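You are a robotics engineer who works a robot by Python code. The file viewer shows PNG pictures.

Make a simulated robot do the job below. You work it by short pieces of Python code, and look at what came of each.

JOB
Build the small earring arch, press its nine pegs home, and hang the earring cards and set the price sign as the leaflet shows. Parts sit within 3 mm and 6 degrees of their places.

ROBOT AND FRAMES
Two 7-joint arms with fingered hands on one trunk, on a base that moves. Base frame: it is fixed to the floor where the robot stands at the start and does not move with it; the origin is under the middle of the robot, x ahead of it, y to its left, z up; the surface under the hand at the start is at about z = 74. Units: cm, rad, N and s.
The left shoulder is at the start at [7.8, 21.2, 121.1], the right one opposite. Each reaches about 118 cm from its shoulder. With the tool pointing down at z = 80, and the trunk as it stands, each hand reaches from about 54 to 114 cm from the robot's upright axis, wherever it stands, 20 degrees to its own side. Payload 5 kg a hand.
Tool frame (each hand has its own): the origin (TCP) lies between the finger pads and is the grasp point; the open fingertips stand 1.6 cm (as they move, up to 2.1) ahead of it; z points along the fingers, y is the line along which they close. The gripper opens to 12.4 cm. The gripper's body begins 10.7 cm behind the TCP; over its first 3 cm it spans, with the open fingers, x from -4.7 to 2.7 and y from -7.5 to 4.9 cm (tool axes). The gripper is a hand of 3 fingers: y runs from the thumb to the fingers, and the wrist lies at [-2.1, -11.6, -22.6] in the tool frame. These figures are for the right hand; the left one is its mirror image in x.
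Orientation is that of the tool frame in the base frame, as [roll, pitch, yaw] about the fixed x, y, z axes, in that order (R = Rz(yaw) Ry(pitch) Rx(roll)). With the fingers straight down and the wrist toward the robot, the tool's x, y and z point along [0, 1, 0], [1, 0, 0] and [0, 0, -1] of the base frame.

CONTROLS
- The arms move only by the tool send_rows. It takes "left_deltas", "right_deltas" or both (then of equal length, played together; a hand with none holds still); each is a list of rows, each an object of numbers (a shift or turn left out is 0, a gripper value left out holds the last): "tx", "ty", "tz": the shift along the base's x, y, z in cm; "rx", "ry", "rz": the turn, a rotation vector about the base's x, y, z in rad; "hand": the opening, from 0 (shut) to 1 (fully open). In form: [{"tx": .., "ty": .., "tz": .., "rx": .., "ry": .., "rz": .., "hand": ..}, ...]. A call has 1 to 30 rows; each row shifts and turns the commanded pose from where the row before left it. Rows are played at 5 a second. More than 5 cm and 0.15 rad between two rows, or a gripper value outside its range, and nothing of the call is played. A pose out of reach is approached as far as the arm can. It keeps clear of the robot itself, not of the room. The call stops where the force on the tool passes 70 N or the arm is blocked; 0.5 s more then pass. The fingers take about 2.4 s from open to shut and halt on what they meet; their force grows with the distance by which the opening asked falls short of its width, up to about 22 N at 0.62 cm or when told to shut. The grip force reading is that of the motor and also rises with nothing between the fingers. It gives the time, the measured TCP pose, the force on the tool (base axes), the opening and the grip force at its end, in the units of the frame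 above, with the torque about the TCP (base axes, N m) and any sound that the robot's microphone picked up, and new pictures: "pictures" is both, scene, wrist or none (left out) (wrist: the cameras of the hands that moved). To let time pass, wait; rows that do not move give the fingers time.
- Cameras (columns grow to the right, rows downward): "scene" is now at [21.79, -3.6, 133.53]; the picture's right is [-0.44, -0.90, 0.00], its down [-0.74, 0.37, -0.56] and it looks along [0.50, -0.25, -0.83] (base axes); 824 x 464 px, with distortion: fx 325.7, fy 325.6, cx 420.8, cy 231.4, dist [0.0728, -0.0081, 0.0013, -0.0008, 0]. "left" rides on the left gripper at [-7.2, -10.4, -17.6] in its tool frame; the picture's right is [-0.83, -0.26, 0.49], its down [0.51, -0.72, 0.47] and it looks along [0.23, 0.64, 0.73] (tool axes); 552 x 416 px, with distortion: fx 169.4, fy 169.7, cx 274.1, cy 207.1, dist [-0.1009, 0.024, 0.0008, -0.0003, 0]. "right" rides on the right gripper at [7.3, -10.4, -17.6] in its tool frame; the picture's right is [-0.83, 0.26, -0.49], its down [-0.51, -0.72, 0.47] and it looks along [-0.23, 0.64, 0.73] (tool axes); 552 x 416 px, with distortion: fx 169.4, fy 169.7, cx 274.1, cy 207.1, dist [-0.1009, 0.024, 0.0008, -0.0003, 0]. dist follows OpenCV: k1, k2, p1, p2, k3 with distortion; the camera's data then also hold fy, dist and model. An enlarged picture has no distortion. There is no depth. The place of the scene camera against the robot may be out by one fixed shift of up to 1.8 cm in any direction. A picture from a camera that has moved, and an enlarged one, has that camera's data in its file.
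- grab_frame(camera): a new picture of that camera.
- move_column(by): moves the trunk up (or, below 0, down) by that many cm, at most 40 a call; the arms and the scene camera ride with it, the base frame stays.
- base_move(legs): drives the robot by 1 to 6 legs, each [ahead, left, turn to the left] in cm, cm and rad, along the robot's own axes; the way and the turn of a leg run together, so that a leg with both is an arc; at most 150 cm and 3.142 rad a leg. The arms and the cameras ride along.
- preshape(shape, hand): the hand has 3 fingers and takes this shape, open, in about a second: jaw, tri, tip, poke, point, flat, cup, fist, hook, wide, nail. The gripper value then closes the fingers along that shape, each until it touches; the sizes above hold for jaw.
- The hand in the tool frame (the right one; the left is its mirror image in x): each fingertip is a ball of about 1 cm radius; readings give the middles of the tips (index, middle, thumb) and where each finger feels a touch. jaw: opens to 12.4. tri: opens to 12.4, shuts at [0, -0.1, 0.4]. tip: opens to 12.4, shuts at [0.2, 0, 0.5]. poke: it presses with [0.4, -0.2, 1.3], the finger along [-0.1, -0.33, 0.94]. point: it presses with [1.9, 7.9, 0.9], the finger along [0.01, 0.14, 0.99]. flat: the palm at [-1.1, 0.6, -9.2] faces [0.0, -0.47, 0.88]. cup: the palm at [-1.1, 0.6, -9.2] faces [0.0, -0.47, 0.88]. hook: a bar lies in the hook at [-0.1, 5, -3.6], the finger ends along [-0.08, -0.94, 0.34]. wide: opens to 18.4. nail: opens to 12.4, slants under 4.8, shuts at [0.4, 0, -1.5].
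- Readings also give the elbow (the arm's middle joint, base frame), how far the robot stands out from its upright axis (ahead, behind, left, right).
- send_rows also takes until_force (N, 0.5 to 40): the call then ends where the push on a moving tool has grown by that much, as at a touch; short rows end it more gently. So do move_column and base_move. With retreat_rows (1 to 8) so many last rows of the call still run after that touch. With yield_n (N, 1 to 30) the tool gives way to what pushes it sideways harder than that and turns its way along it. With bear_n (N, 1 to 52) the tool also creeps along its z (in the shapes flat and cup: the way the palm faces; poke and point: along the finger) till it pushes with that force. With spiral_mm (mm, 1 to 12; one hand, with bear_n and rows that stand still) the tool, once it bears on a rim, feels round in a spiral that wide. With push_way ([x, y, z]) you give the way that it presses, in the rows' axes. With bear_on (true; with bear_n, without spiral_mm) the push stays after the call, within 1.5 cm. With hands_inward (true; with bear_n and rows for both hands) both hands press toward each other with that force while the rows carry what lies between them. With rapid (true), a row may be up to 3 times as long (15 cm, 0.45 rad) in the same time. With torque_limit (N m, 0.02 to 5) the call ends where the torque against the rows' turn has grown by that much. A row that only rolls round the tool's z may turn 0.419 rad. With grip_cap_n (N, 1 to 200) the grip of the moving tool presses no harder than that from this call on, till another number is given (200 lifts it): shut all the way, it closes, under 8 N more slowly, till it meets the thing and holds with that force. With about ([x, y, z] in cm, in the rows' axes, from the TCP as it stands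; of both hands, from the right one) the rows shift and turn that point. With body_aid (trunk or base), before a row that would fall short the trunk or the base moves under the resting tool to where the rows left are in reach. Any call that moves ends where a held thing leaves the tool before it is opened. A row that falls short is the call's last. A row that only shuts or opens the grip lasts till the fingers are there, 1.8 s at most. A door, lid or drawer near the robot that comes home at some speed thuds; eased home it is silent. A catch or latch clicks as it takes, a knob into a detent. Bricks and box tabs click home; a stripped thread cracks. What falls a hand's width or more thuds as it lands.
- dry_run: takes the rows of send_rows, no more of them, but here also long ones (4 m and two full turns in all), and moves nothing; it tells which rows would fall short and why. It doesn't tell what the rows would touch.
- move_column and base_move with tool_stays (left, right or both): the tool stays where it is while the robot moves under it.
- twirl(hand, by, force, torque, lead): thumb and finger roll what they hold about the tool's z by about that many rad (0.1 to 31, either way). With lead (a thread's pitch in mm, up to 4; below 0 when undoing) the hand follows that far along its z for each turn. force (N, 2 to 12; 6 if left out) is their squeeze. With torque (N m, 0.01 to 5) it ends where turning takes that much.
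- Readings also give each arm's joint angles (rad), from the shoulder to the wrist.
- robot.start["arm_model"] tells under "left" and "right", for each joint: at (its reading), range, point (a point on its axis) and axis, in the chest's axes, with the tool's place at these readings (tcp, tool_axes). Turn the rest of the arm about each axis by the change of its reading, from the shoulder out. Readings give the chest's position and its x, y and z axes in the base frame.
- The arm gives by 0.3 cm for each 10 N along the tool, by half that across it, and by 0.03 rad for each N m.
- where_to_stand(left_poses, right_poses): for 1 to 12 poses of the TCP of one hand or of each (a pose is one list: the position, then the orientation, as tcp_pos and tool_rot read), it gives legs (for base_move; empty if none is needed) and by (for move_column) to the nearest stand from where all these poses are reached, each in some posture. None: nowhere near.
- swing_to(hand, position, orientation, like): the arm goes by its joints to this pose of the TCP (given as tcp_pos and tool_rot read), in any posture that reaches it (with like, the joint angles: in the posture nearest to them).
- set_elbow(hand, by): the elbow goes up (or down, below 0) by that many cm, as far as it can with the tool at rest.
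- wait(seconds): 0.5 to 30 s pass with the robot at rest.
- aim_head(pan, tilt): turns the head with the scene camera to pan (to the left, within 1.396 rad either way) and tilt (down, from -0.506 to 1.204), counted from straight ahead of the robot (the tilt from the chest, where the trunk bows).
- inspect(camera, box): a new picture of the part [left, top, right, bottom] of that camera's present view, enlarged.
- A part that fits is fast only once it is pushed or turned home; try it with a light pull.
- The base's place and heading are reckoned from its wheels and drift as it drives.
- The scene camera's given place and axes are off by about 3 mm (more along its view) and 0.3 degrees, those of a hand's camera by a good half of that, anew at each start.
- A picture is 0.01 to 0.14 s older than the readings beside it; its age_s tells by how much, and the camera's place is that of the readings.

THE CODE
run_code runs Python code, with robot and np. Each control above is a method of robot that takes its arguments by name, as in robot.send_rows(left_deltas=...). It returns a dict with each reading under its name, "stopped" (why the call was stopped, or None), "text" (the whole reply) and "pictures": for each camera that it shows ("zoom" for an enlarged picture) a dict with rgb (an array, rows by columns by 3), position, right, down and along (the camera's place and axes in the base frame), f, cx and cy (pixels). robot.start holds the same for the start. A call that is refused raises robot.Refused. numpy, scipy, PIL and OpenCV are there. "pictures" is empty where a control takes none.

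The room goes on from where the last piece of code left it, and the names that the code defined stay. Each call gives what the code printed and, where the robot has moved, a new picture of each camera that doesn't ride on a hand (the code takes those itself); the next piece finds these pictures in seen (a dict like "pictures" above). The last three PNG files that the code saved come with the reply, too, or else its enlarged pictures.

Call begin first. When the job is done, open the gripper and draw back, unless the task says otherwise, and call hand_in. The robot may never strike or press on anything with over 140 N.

Request:
begin()

```text
The code runs in /workdir/runs/start0.
t: 0.0
left_tcp_pos: [69.22, 18.88, 102.29]
left_tool_rot: [-3.141, -0.001, 1.57]
left_wrist_force: [0.3, -0.4, 0.1]
left_moment: [-0.02, -0.03, 0.0]
left_opening: 12.35
left_grip_force: 0.1
left_shape: jaw
left_fingertips: [[-0.93, 7.1, 0.38], [1.65, 7.06, 0.5], [-0.01, -7.21, 0.15]]
left_joint angles: [1.278, 0.583, -0.428, 2.154, 0.627, -1.937, 0.688]
left_elbow: [38.4, 46.19, 93.96]
right_tcp_pos: [61.67, -31.76, 104.15]
right_tool_rot: [3.139, -0.001, 1.571]
right_wrist_force: [0.3, 0.7, -0.1]
right_moment: [-0.03, -0.04, 0.0]
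right_opening: 12.36
right_grip_force: 0.1
right_shape: jaw
right_fingertips: [[0.88, 7.1, 0.45], [-1.61, 7.27, 0.54], [-0.01, -7.2, 0.15]]
right_joint angles: [1.222, 1.134, -0.415, 2.293, -2.119, 1.62, -2.327]
right_elbow: [24.31, -63.72, 106.85]
trunk travel left (down, up): [-40.6, 15.8]
robot x, y, heading: [-0.25, 0.33, 0.002]
stands out: [78.8, 26.9, 55.3, 73.4]
chest position: [5.96, -0.11, 122.07]
chest axes: [[0.872, 0.0, -0.4895], [0.0, 1.0, 0.0], [0.4895, 0.0, 0.872]]
head pan, tilt: [-0.457, 0.974]
at 0 s; pictures: scene
```

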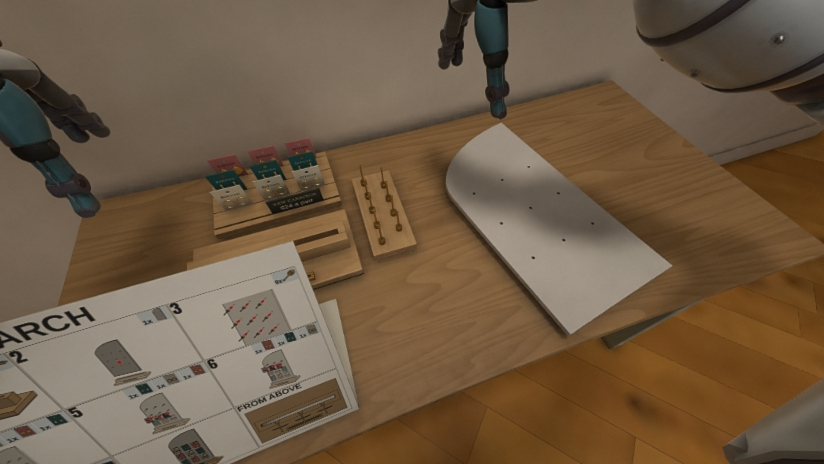

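```python
import numpy as np
from PIL import Image
print(robot.start.keys())
s=robot.start['pictures']['scene']; print({k:v for k,v in s.items() if k!='rgb'})
print(robot.start['arm_model'])
r=robot.aim_head(pan=0.25,tilt=0.95)
print(r['text'])
```

```text
dict_keys(['stopped', 'text', 't', 'left_tcp_pos', 'left_tool_rot', 'left_wrist_force', 'left_moment', 'left_opening', 'left_grip_force', 'left_shape', 'left_fingertips', 'left_joint angles', 'left_elbow', 'right_tcp_pos', 'right_tool_rot', 'right_wrist_force', 'right_moment', 'right_opening', 'right_grip_force', 'right_shape', 'right_fingertips', 'right_joint angles', 'right_elbow', 'trunk travel left (down, up)', 'robot x, y, heading', 'stands out', 'chest position', 'chest axes', 'head pan, tilt', 'pictures', 'arm_model'])
{'position': array([ 21.79,  -3.6 , 133.53]), 'right': array([-0.4422, -0.8969,  0.    ]), 'down': array([-0.7418,  0.3657, -0.5622]), 'along': array([ 0.5042, -0.2486, -0.827 ]), 'f': 325.7, 'cx': 420.8, 'cy': 231.4, 'fy': 325.6, 'dist': array([ 0.0728, -0.0081,  0.0013, -0.0008,  0.    ]), 'model': 'radial', 'age_s': 0.04}
{'left': {'at': [1.27741, 0.58346, -0.42778, 2.15339, 0.62622, -1.93644, 0.68679], 'range': [[-1.15192, 2.96706], [-0.40143, 2.56563], [-2.56563, 2.56563], [0.03491, 2.51327], [-2.86234, 2.86234], [-2.00713, 2.00713], [-3.00197, 3.00197]], 'point': [[2.0, 12.79, 0.0], [2.0, 21.17, 0.0], [13.47, 29.08, -3.46], [41.95, 46.28, -8.66], [44.77, 38.88, 3.58], [43.66, 21.1, 27.75], [48.69, 21.1, 25.54]], 'axis': [[0.0, -1.0, 0.0], [0.2892, 0.0, 0.9573], [-0.7989, -0.5509, 0.2414], [0.3598, -0.7594, -0.5421], [0.0372, 0.5922, -0.8049], [-0.2549, -0.7732, -0.5806], [-0.9157, 0.0, 0.4019]], 'slides': [False, False, False, False, False, False, False], 'tcp': [64.79, 18.96, 13.76], 'tool_axes':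 [[0.0, 1.0, 0.0], [0.8721, 0.0, 0.4894], [0.4894, 0.0, -0.8721]]}, 'right': {'at': [1.22225, 1.13377, -0.41626, 2.29301, -2.11848, 1.61967, -2.326], 'range': [[-1.15192, 2.96706], [-0.40143, 2.56563], [-2.56563, 2.56563], [0.03491, 2.51327], [-2.86234, 2.86234], [-2.00713, 2.00713], [-3.00197, 3.00197]], 'point': [[2.0, -12.8, 0.0], [2.0, -21.17, 0.0], [7.71, -34.18, -2.08], [23.39, -63.9, -4.28], [29.27, -55.66, 6.21], [36.17, -33.82, 25.63], [41.21, -33.82, 23.43]], 'axis': [[0.0, -1.0, 0.0], [-0.3416, 0.0, -0.9399], [0.3978, -0.906, -0.1446], [-0.6407, -0.3871, 0.663], [0.2298, 0.7273, 0.6467], [-0.2919, 0.6854, -0.6671], [0.9161, -0.0001, -0.401]], 'slides': [False, False, False, False, False, False, False], 'tcp': [57.32, -31.69, 11.66], 'tool_axes': [[0.0001, 1.0, -0.0001], [0.8715, 0.0, 0.4903], [0.4903, -0.0001, -0.8715]]}}
t: 1.5
left_tcp_pos: [69.22, 18.87, 102.29]
left_tool_rot: [-3.141, -0.001, 1.57]
left_wrist_force: [-0.3, -1.1, 1.0]
left_moment: [0.03, 0.01, 0.02]
left_opening: 12.35
left_grip_force: 0.0
left_shape: jaw
left_fingertips: [[-0.93, 7.1, 0.38], [1.65, 7.06, 0.5], [-0.01, -7.21, 0.15]]
left_joint angles: [1.278, 0.583, -0.428, 2.154, 0.627, -1.937, 0.688]
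left_elbow: [38.4, 46.19, 93.96]
right_tcp_pos: [61.67, -31.76, 104.15]
right_tool_rot: [3.139, -0.001, 1.571]
right_wrist_force: [-0.6, 0.0, -0.5]
right_moment: [0.02, 0.01, -0.03]
right_opening: 12.36
right_grip_force: 0.0
right_shape: jaw
right_fingertips: [[0.88, 7.1, 0.45], [-1.61, 7.27, 0.54], [-0.01, -7.2, 0.15]]
right_joint angles: [1.222, 1.134, -0.415, 2.293, -2.119, 1.62, -2.327]
right_elbow: [24.31, -63.72, 106.85]
trunk travel left (down, up): [-40.6, 15.8]
robot x, y, heading: [-0.25, 0.33, 0.002]
stands out: [78.8, 26.9, 55.3, 73.4]
chest position: [5.96, -0.11, 122.07]
chest axes: [[0.872, 0.0, -0.4895], [0.0, 1.0, 0.0], [0.4895, 0.0, 0.872]]
head pan, tilt: [0.248, 0.951]
at 1 s; pictures: scene
```

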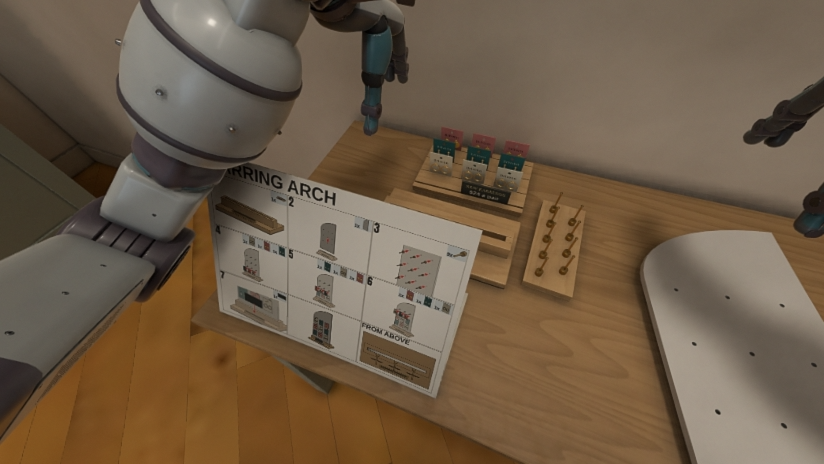

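```python
def save(p,name):
    Image.fromarray(p['rgb']).save(name)
r=robot.inspect(camera='scene',box=[200,150,500,400])
z=r['pictures']['zoom']; print(z['rgb'].shape,{k:v for k,v in z.items() if k!='rgb'})
save(z,'a.png')
r=robot.inspect(camera='scene',box=[205,180,345,290]);save(r['pictures']['zoom'],'b.png')
r=robot.inspect(camera='scene',box=[345,215,485,325]);save(r['pictures']['zoom'],'c.png')
```

```text
(460, 824, 3) {'position': array([ 22.55,   2.04, 133.72]), 'right': array([ 0.2455, -0.9694,  0.    ]), 'down': array([-0.7889, -0.1998, -0.5811]), 'along': array([ 0.5633,  0.1427, -0.8138]), 'f': 609.8, 'cx': 538.2, 'cy': 151.4, 'age_s': 0.05}
at 1 s; pictures: a.png, b.png, c.png
```

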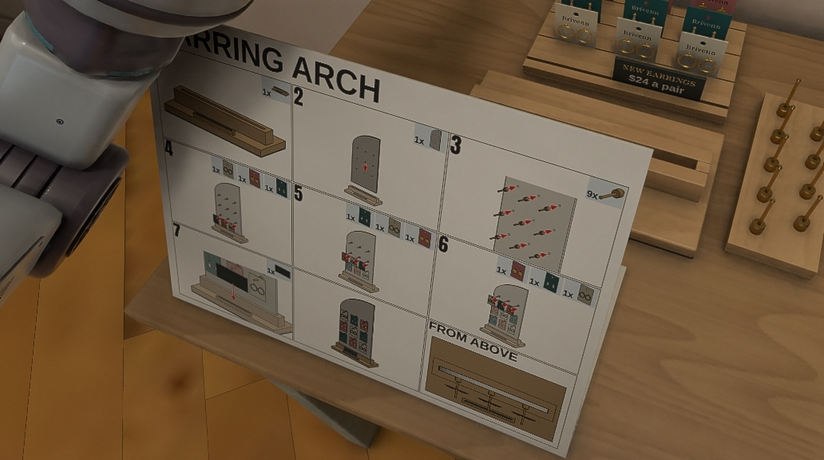

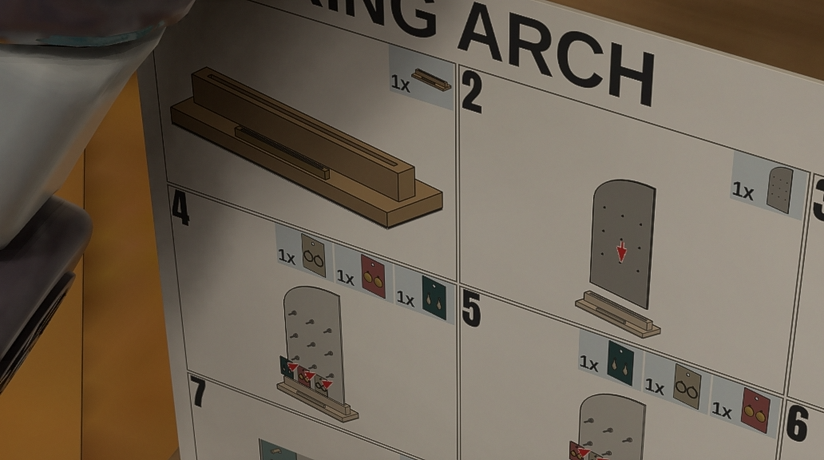

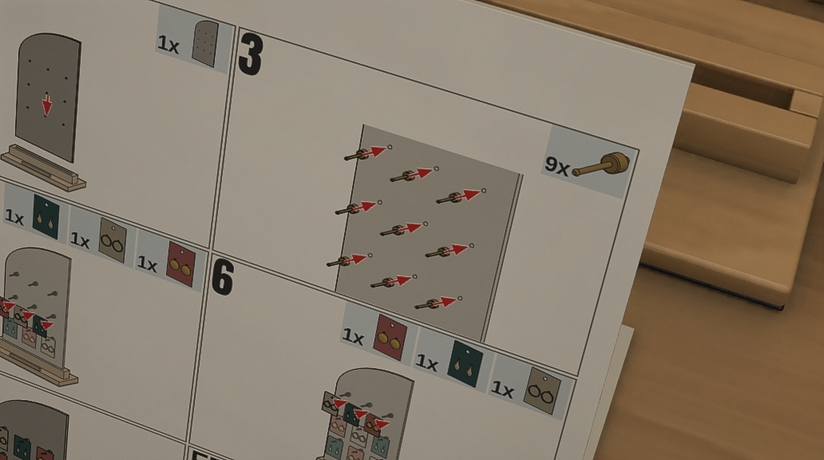

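```python
import cv2
def zoom(box,name,cam='scene',scale=1):
    r=robot.inspect(camera=cam,box=[int(b) for b in box]); z=r['pictures']['zoom']
    im=Image.fromarray(z['rgb'])
    if scale!=1: im=im.resize((int(im.width*scale),int(im.height*scale)),Image.LANCZOS)
    im.save(name); return z
zoom([210,265,300,345],'a.png',scale=1.6)
zoom([280,255,370,365],'b.png',scale=1.6)
zoom([355,280,465,400],'c.png',scale=1.6)
```

```text
at 1 s; pictures: a.png, b.png, c.png
```

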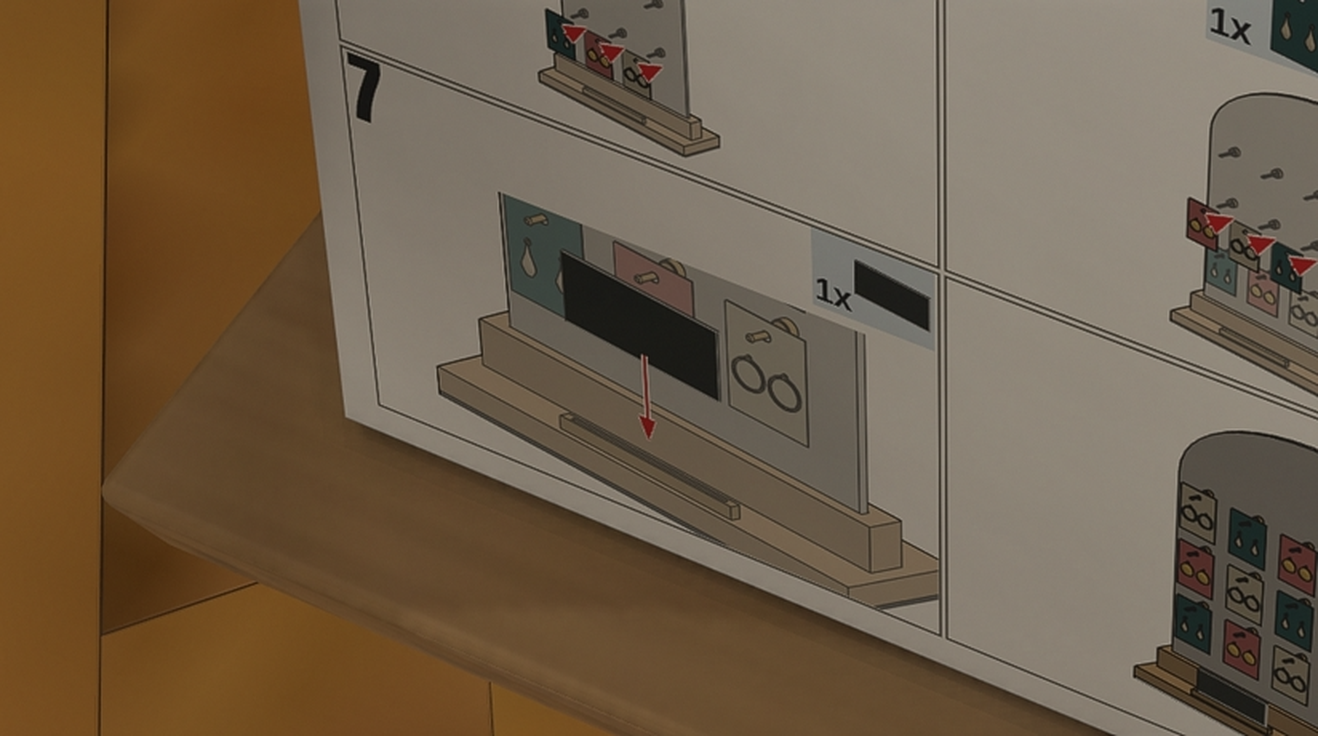

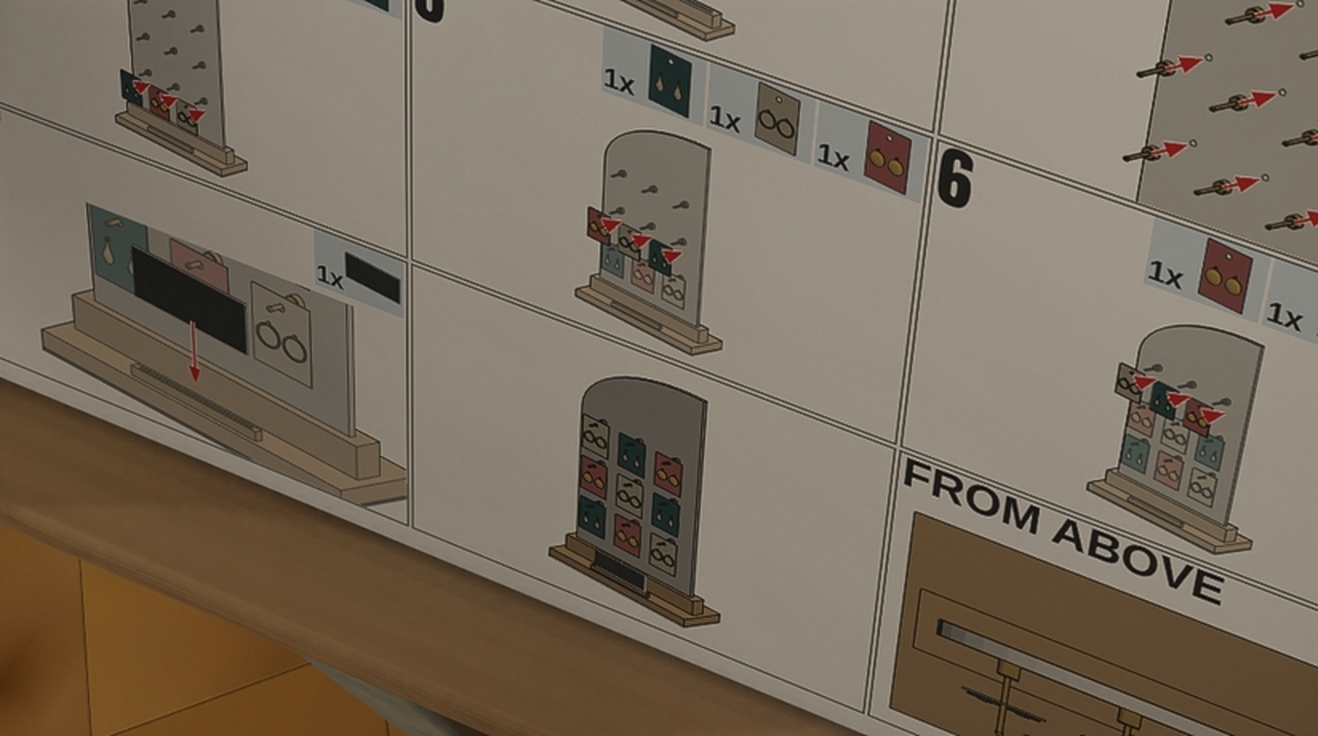

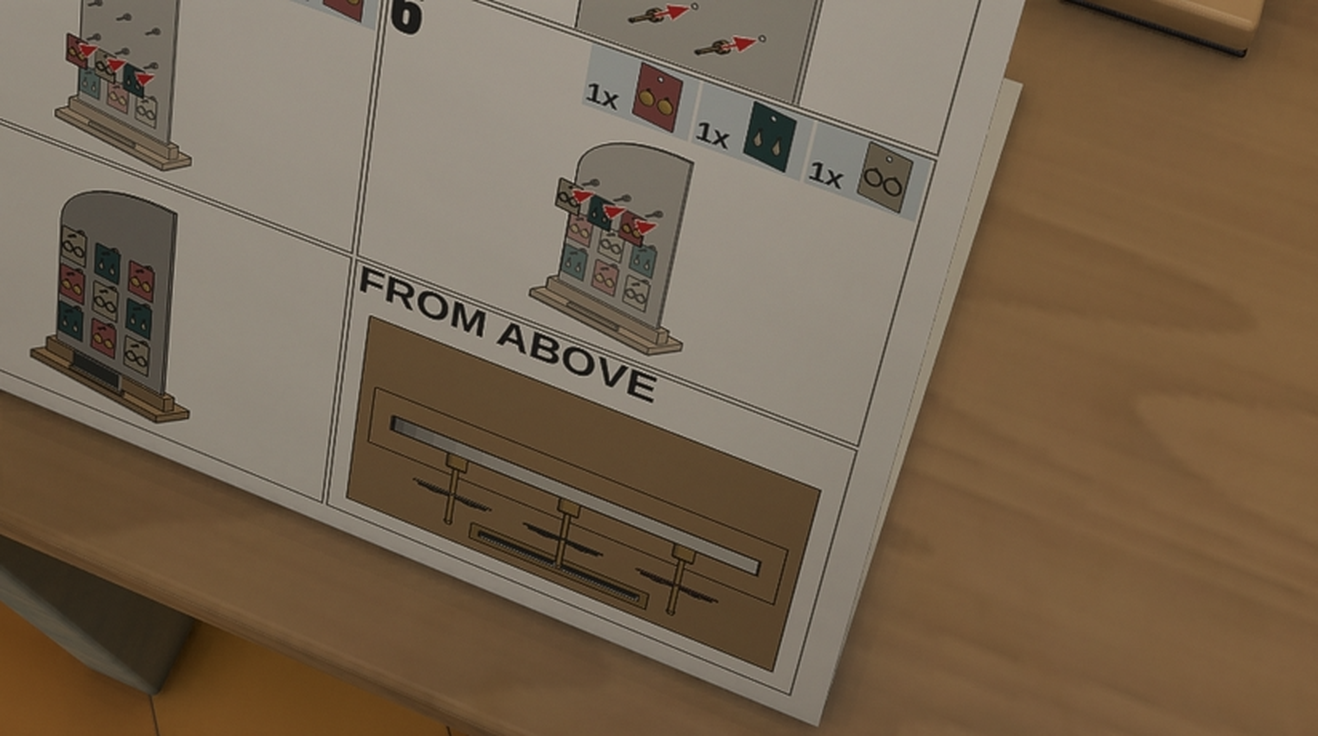

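```python
zoom([400,115,550,230],'a.png',scale=1.6)
zoom([500,185,620,305],'b.png',scale=1.6)
zoom([380,175,540,300],'c.png',scale=1.6)
```

```text
at 1 s; pictures: a.png, b.png, c.png
```

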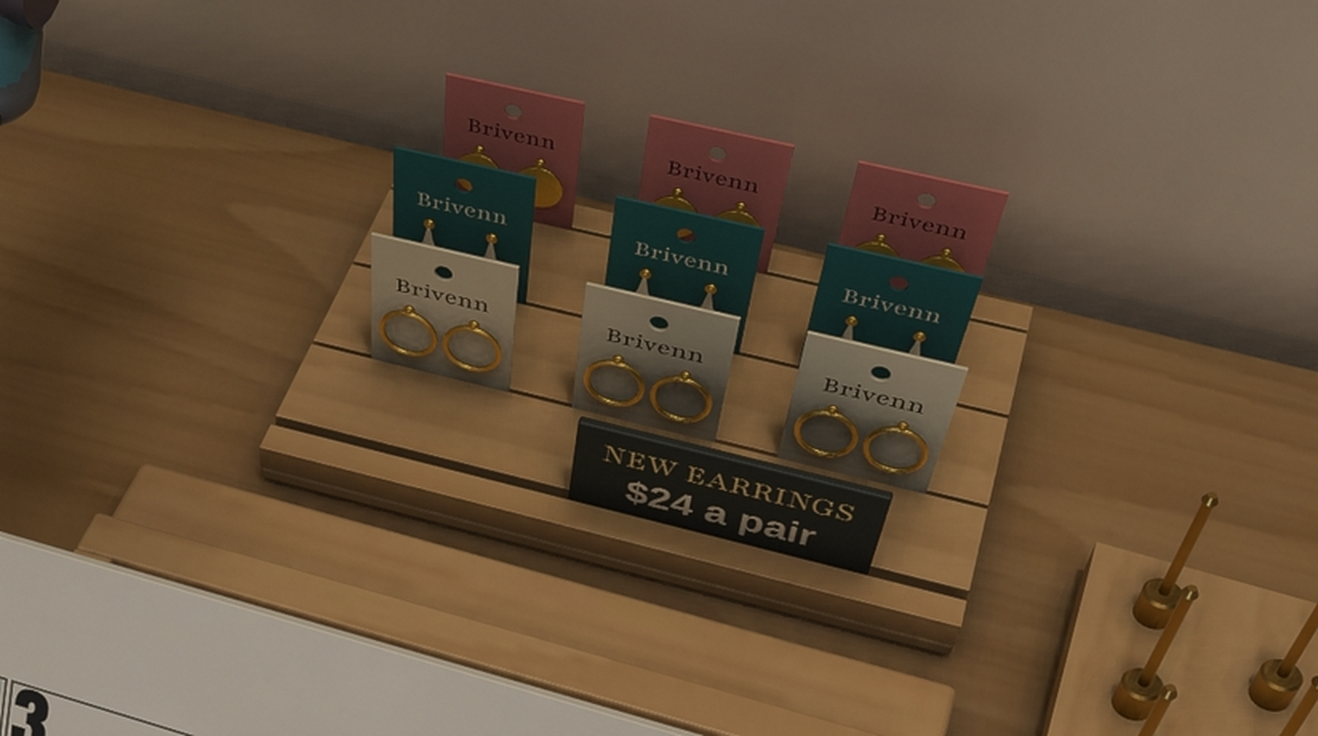

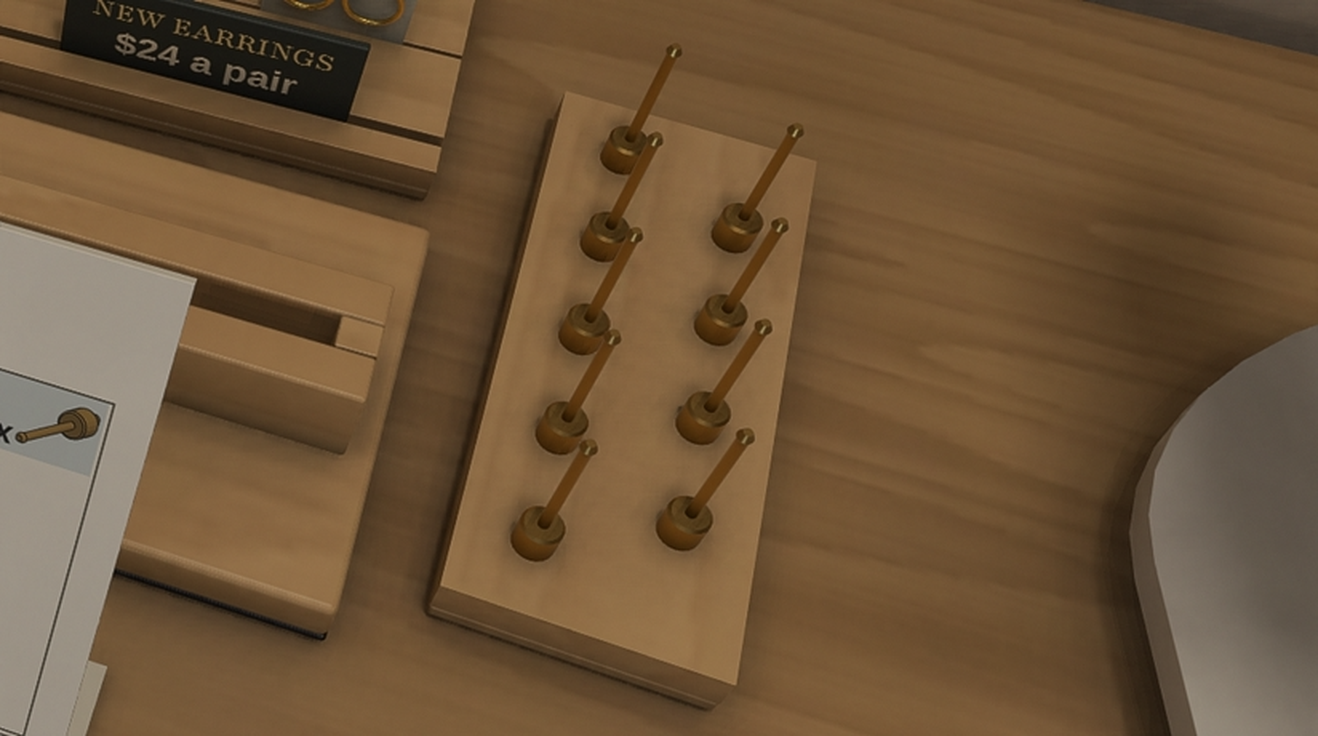

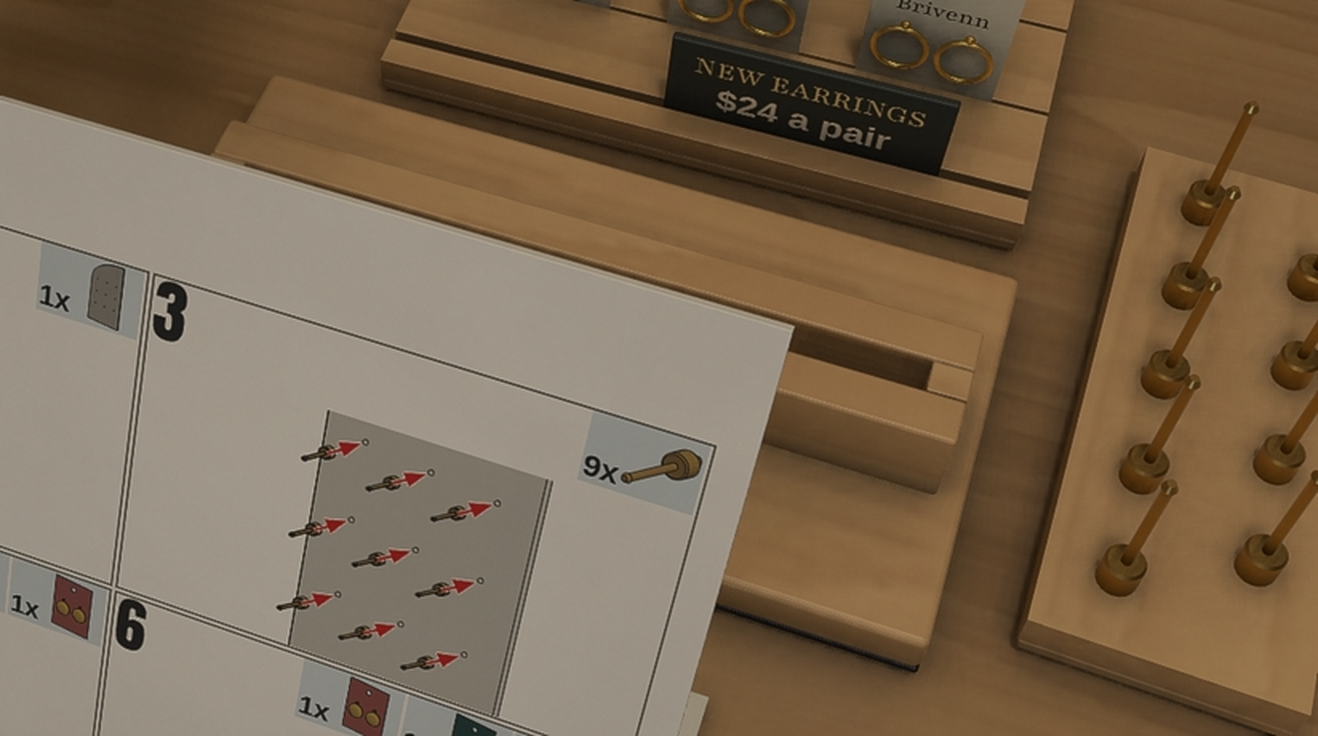

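```python
from scipy.spatial.transform import Rotation as Rot
np.set_printoptions(precision=3,suppress=True,linewidth=160)
def ray(p,u,v):
    fx=p['f']; fy=p.get('fy',fx)
    if 'dist' in p and p['dist'] is not None:
        K=np.array([[fx,0,p['cx']],[0,fy,p['cy']],[0,0,1]])
        xy=cv2.undistortPointsIter(np.array([[[u,v]]],float),K,np.array(p['dist'],float),None,None,(3,100,1e-9))[0,0]
    else: xy=np.array([(u-p['cx'])/fx,(v-p['cy'])/fy])
    d=xy[0]*np.array(p['right'])+xy[1]*np.array(p['down'])+np.array(p['along'])
    return np.array(p['position'],float),d/np.linalg.norm(d)
def onz(p,u,v,z):
    o,d=ray(p,u,v); return o+d*(z-o[2])/d[2]
def onplane(p,u,v,P,n):
    o,d=ray(p,u,v); return o+d*np.dot(np.array(P)-o,n)/np.dot(d,n)
def proj(p,X):
    X=np.atleast_2d(np.array(X,float))-np.array(p['position'])
    c=np.stack([X@p['right'],X@p['down'],X@p['along']],1)
    x=c[:,0]/c[:,2]; y=c[:,1]/c[:,2]
    if 'dist' in p and p['dist'] is not None:
        k1,k2,p1,p2,k3=p['dist']; r2=x*x+y*y; f=1+k1*r2+k2*r2*r2+k3*r2**3
        x,y=x*f+2*p1*x*y+p2*(r2+2*x*x), y*f+p1*(r2+2*y*y)+2*p2*x*y
    return np.stack([x*p['f']+p['cx'],y*p.get('fy',p['f'])+p['cy']],1)
def tri(obs):
    A=np.zeros((3,3));b=np.zeros(3);rs=[]
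    for p,u,v in obs:
        o,d=ray(p,u,v);M=np.eye(3)-np.outer(d,d);A+=M;b+=M@o;rs.append((o,M))
    X=np.linalg.solve(A,b)
    return X,[round(float(np.linalg.norm(M@(X-o))),3) for o,M in rs]
def grab(cam,name=None,scale=1):
    p=robot.grab_frame(camera=cam)['pictures'][cam]
    if name:
        im=Image.fromarray(p['rgb'])
        if scale!=1: im=im.resize((int(im.width*scale),int(im.height*scale)),Image.LANCZOS)
        im.save(name)
    return p
L0=grab('left','a.png',2);R0=grab('right','b.png',2)
S1=grab('scene')
S0=robot.start['pictures']['scene']
print({k:v for k,v in L0.items() if k!='rgb'})
for nm,p,pts in [('table',S0,[(82,210),(611,80),(822,258)]),('table1',S1,[(357,120),(191,318)]),('panel',S0,[(672,265),(569,334),(501,123),(448,190)]),('base',S0,[(192,250),(346,211),(364,276)]),('leaf',S1,[(220,309),(436,395)])]:
    print(nm,[onz(p,u,v,74).round(1) for u,v in pts])
```

```text
{'position': array([ 58.71,  11.68, 119.99]), 'right': array([-0.263, -0.829, -0.493]), 'down': array([-0.722,  0.508, -0.47 ]), 'along': array([ 0.64 ,  0.233, -0.732]), 'f': 169.4, 'cx': 274.1, 'cy': 207.1, 'fy': 169.7, 'dist': array([-0.101,  0.024,  0.001, -0.   ,  0.   ]), 'model': 'radial', 'age_s': 0.031}
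table [array([95.7, 41.9, 74. ]), array([ 82.8, -99.1,  74. ]), array([ 18., -89.,  74.])]
table1 [array([98.4, 40.6, 74. ]), array([34.6, 48.6, 74. ])]
panel [array([ 28.7, -62.9,  74. ]), array([ 26.4, -35.5,  74. ]), array([ 81.2, -58.1,  74. ]), array([ 66. , -32.7,  74. ])]
base [array([74.8, 22.8, 74. ]), array([70.8, -8.6, 74. ]), array([53.4, -6.4, 74. ])]
leaf [array([37.3, 44.7, 74. ]), array([32.6,  2. , 74. ])]
at 1 s; pictures: a.png, b.png
```

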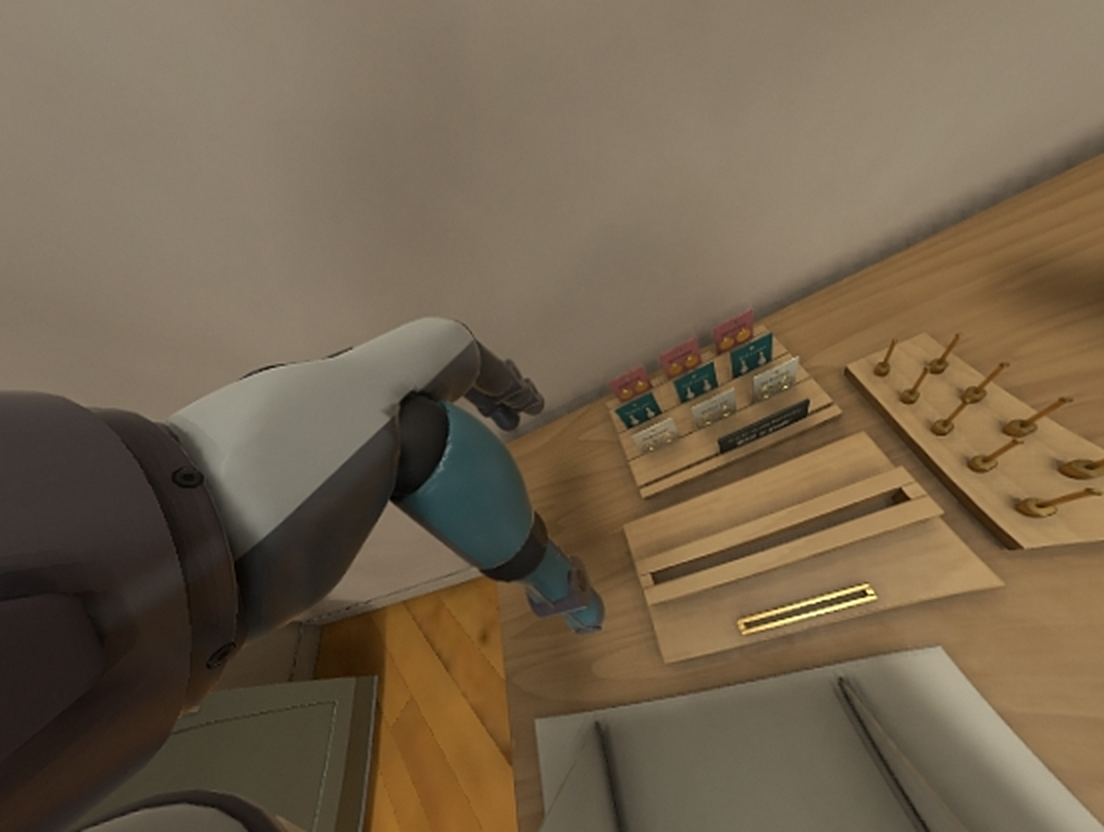

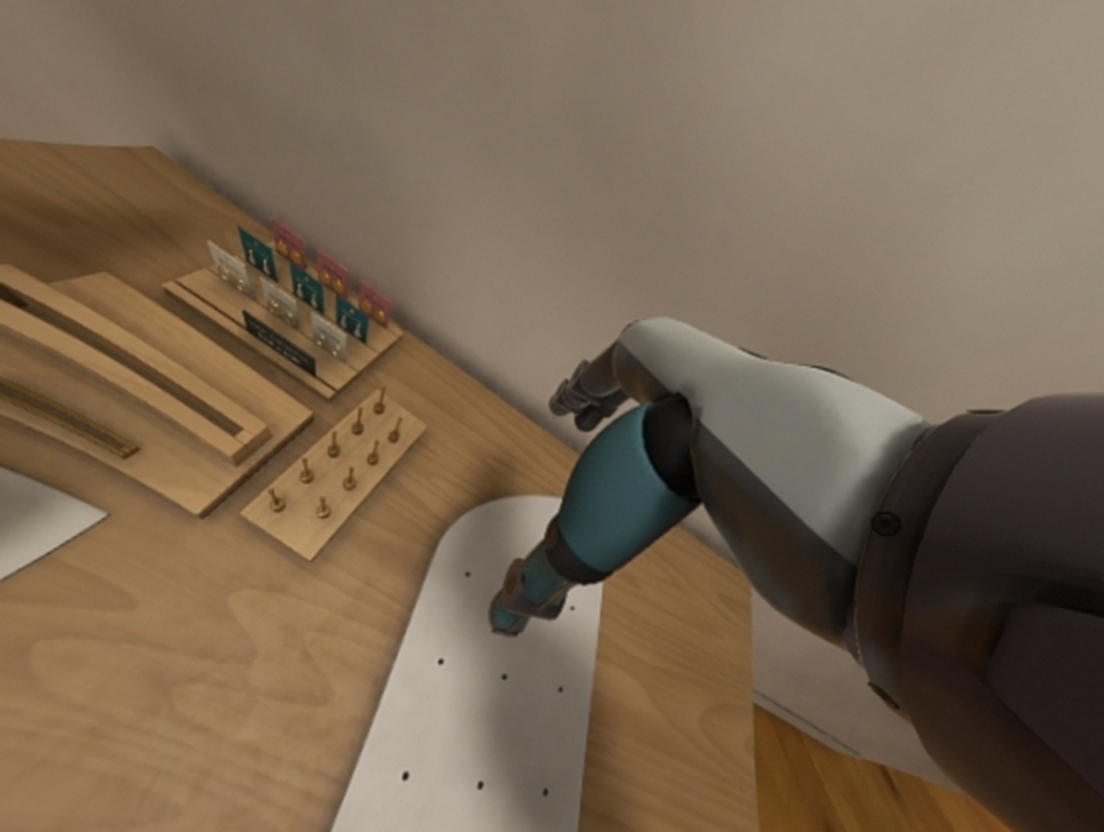

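```python
ZL=zoom([300,150,552,350],'a.png','left',1.5)
r=robot.aim_head(pan=-0.9,tilt=0.95); S2=r['pictures']['scene']
Z2=zoom([200,60,640,400],'b.png','scene',1.6)
ZR=zoom([0,100,240,300],'c.png','right',1.5)
```

```text
at 3 s; pictures: scene, a.png, b.png, c.png
```

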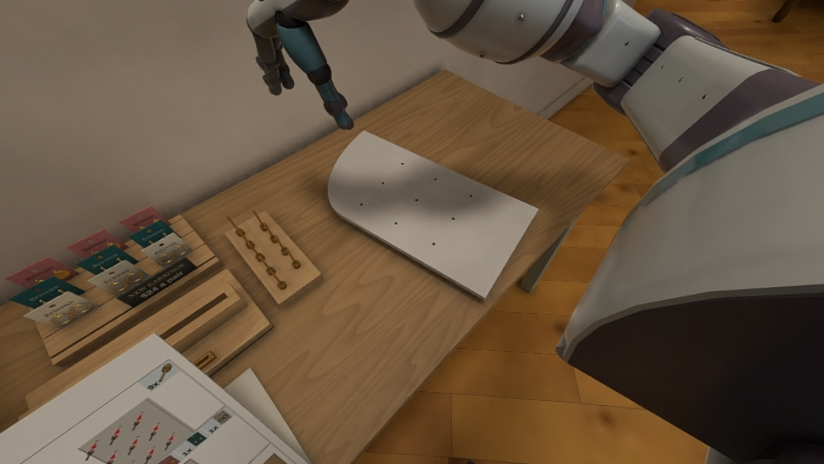

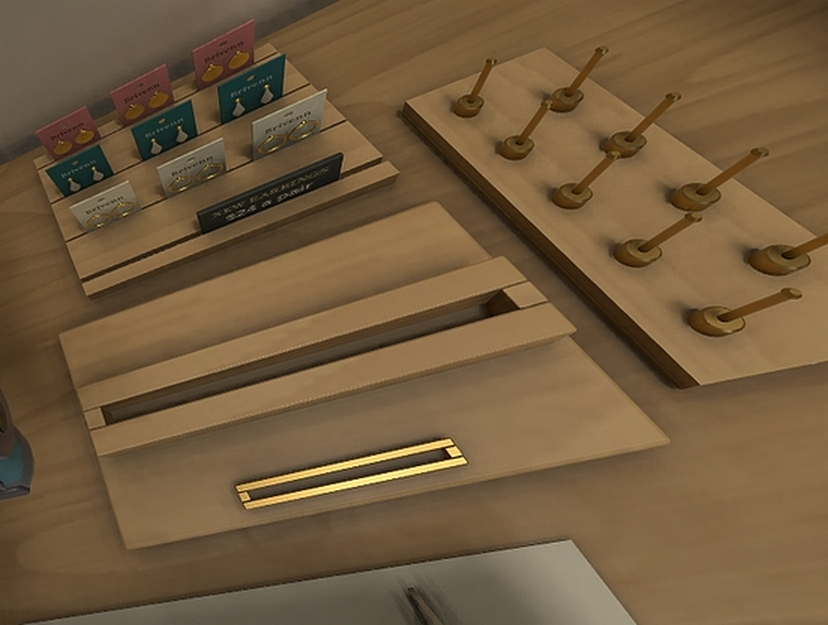

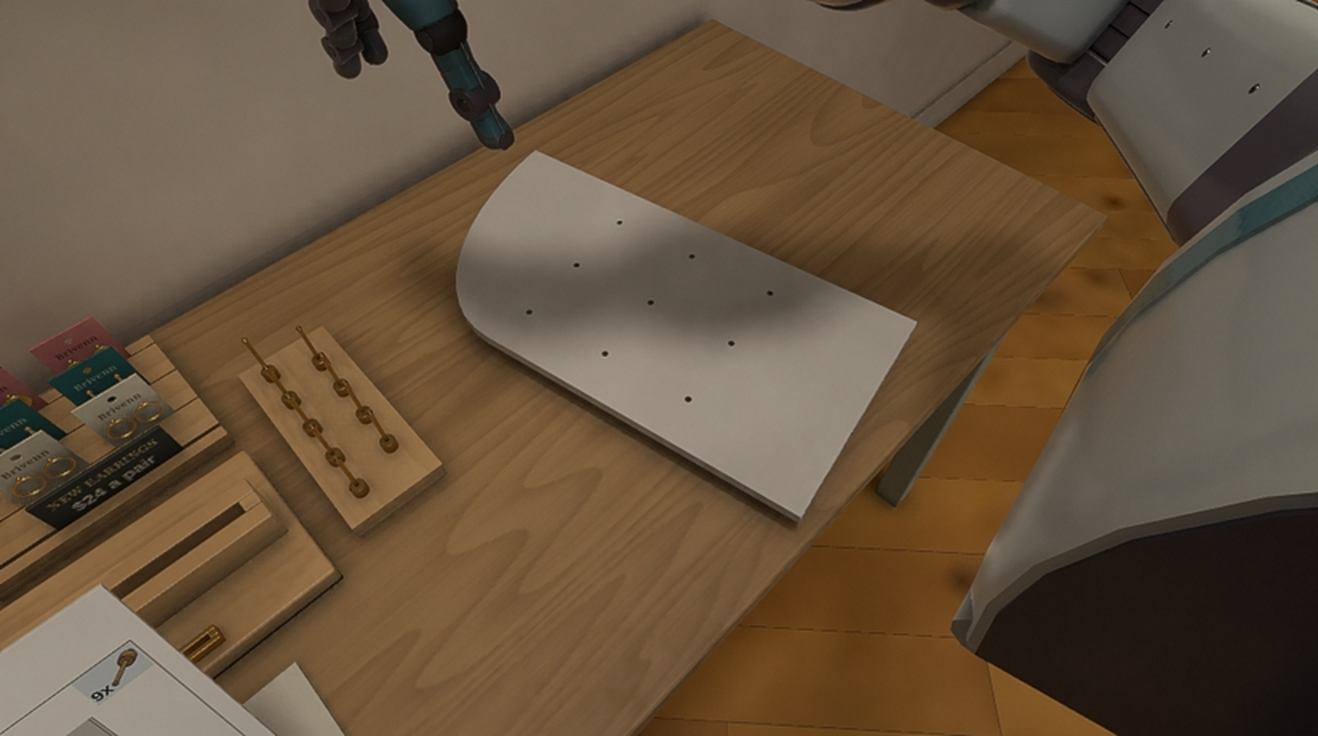

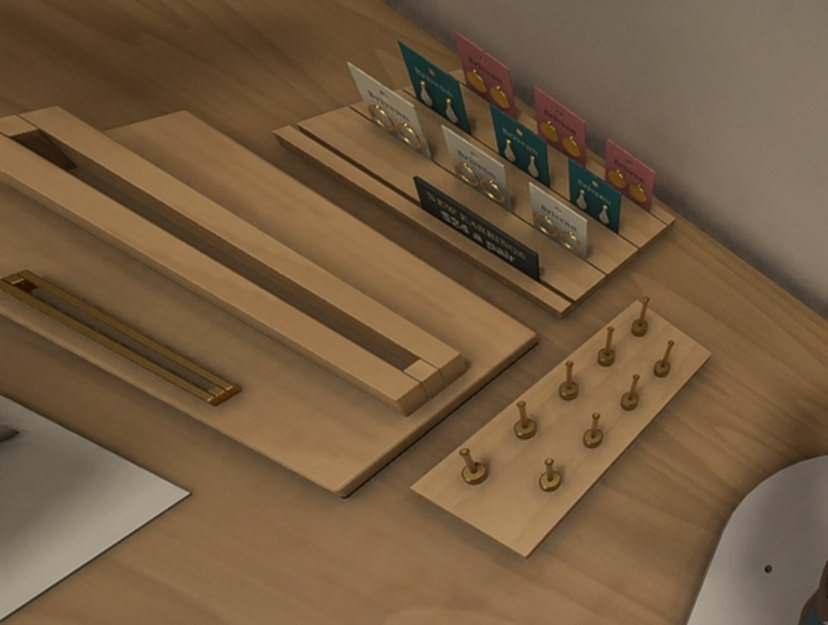

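```python
def sc(u,v,s): return ((u+0.5)/s-0.5,(v+0.5)/s-0.5)
def T2(*obs):
    return tri([(p,*sc(u,v,s)) for p,s,u,v in obs])
pairs={'pegL0':((491,62),(646,299)),'pegL3':((694,218),(521,404)),'pegL4':((792,293),(465,452)),'pegR0':((602,50),(671,342)),'pegR1':((674,97),(636,376)),'pegR2':((760,153),(596,416)),
'baseFR':((436,202),(538,336)),'baseNR':((669,441),(341,492)),'baseFL':((60,334),(185,110)),
'railFR':((503,256),(461,355)),'railNR':((577,331),(402,403)),'railFL':((77,390),(57,106)),
'slotFR':((503,290),(421,358)),'slotNR':((522,309),(401,372)),'slotFL':((101,405),(39,130)),'slotNL':((106,426),(14,136)),
'signTL':((196,211),(415,176)),'signTR':((343,152),(538,254)),'rackNR':((399,171),(567,308)),'rackNL':((87,294),(275,131)),
'leaffoot':((571,540),(191,493)),'blockFL':((404,102),(638,299)),'blockFR':((545,47),(712,353)),'blockNL':((698,384),(411,489)),
'holdFR':((451,438),(241,387)),'holdNR':((467,461),(217,402)),'holdFL':((236,485),(21,270)),
'creamL_TL':((68,206),(347,62)),'creamR_TR':((327,88),(588,216)),'pinkR_TR':((254,18),(655,171)),'pinkL_TL':((36,128),(456,32))}
P={}
for k,(a,b) in pairs.items():
    X,e=T2((ZL,1.5,*a),(ZR,1.5,*b));P[k]=X;print(k,X.round(2),e)
for k,uv in {'baseFR':(243,451),'baseNR':(340,571),'blockFL':(238,377),'blockFR':(321,325),'blockNL':(354,528),'pegL0':(245,341),'pegR0':(299,329),'leaffoot':(296,662),'slotFR':(242,501)}.items():
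    o,d=ray(Z2,*sc(*uv,1.6)); v=P[k]-o; print(k,(v-d*(v@d)).round(2))
```

```text
pegL0 [ 75.41 -14.93  81.92] [0.034, 0.034]
pegL3 [ 62.92 -13.23  81.99] [0.01, 0.01]
pegL4 [ 58.78 -12.7   81.96] [0.021, 0.021]
pegR0 [ 72.77 -18.81  82.05] [0.009, 0.009]
pegR1 [ 68.59 -18.23  82.04] [0.007, 0.007]
pegR2 [ 64.43 -17.7   81.96] [0.009, 0.009]
baseFR [70.52 -8.7  75.74] [0.028, 0.028]
baseNR [54.84 -6.94 75.74] [0.008, 0.008]
baseFL [73.72 21.   76.11] [0.083, 0.083]
railFR [65.07 -7.08 79.38] [0.072, 0.072]
railNR [60.47 -6.7  79.06] [0.028, 0.028]
railFL [68.14 20.86 79.37] [0.049, 0.049]
slotFR [63.5  -5.52 79.62] [0.019, 0.019]
slotNR [62.2  -5.39 79.64] [0.075, 0.075]
slotFL [66.35 19.61 79.43] [0.18, 0.18]
slotNL [65.19 19.92 79.25] [0.034, 0.034]
signTL [76.49  5.63 79.68] [0.192, 0.192]
signTR [75.38 -5.32 79.82] [0.044, 0.044]
rackNR [73.9  -8.76 75.81] [0.192, 0.192]
rackNL [76.07 17.2  75.66] [0.105, 0.105]
leaffoot [52.14 -0.37 74.11] [0.009, 0.009]
blockFL [ 78.47 -12.95  75.98] [0.035, 0.035]
blockFR [ 77.05 -21.84  76.21] [0.009, 0.009]
blockNL [ 56.53 -10.02  75.88] [0.067, 0.067]
holdFR [57.95  1.5  76.83] [0.032, 0.032]
holdNR [56.73  1.65 76.73] [0.008, 0.008]
holdFL [59.2  13.88 77.21] [0.146, 0.146]
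creamL_TL [81.28 14.37 82.17] [0.221, 0.221]
creamR_TR [79.37 -6.86 82.62] [0.097, 0.097]
pinkR_TR [88.72 -7.66 82.5 ] [0.067, 0.067]
pinkL_TL [90.8  13.4  82.38] [0.314, 0.314]
baseFR [ 0.34 -0.7   0.31]
baseNR [ 0.94 -0.43  0.55]
blockFL [ 0.49 -0.48  0.54]
blockFR [ 0.32 -0.27  0.39]
blockNL [ 0.61 -0.39  0.4 ]
pegL0 [ 0.36 -0.36  0.44]
pegR0 [ 0.46 -0.29  0.53]
leaffoot [ 0.8  -0.66  0.35]
slotFR [ 0.64 -0.37  0.5 ]
at 3 s; pictures: none, as the robot has not moved
```

```python
import time
ZR2=zoom([140,230,340,416],'a.png','right',1.5)
Z3=zoom([420,190,560,310],'b.png','scene',1.5)
Z4=zoom([310,120,450,260],'c.png','scene',1.5)
```

```text
at 3 s; pictures: a.png, b.png, c.png
```

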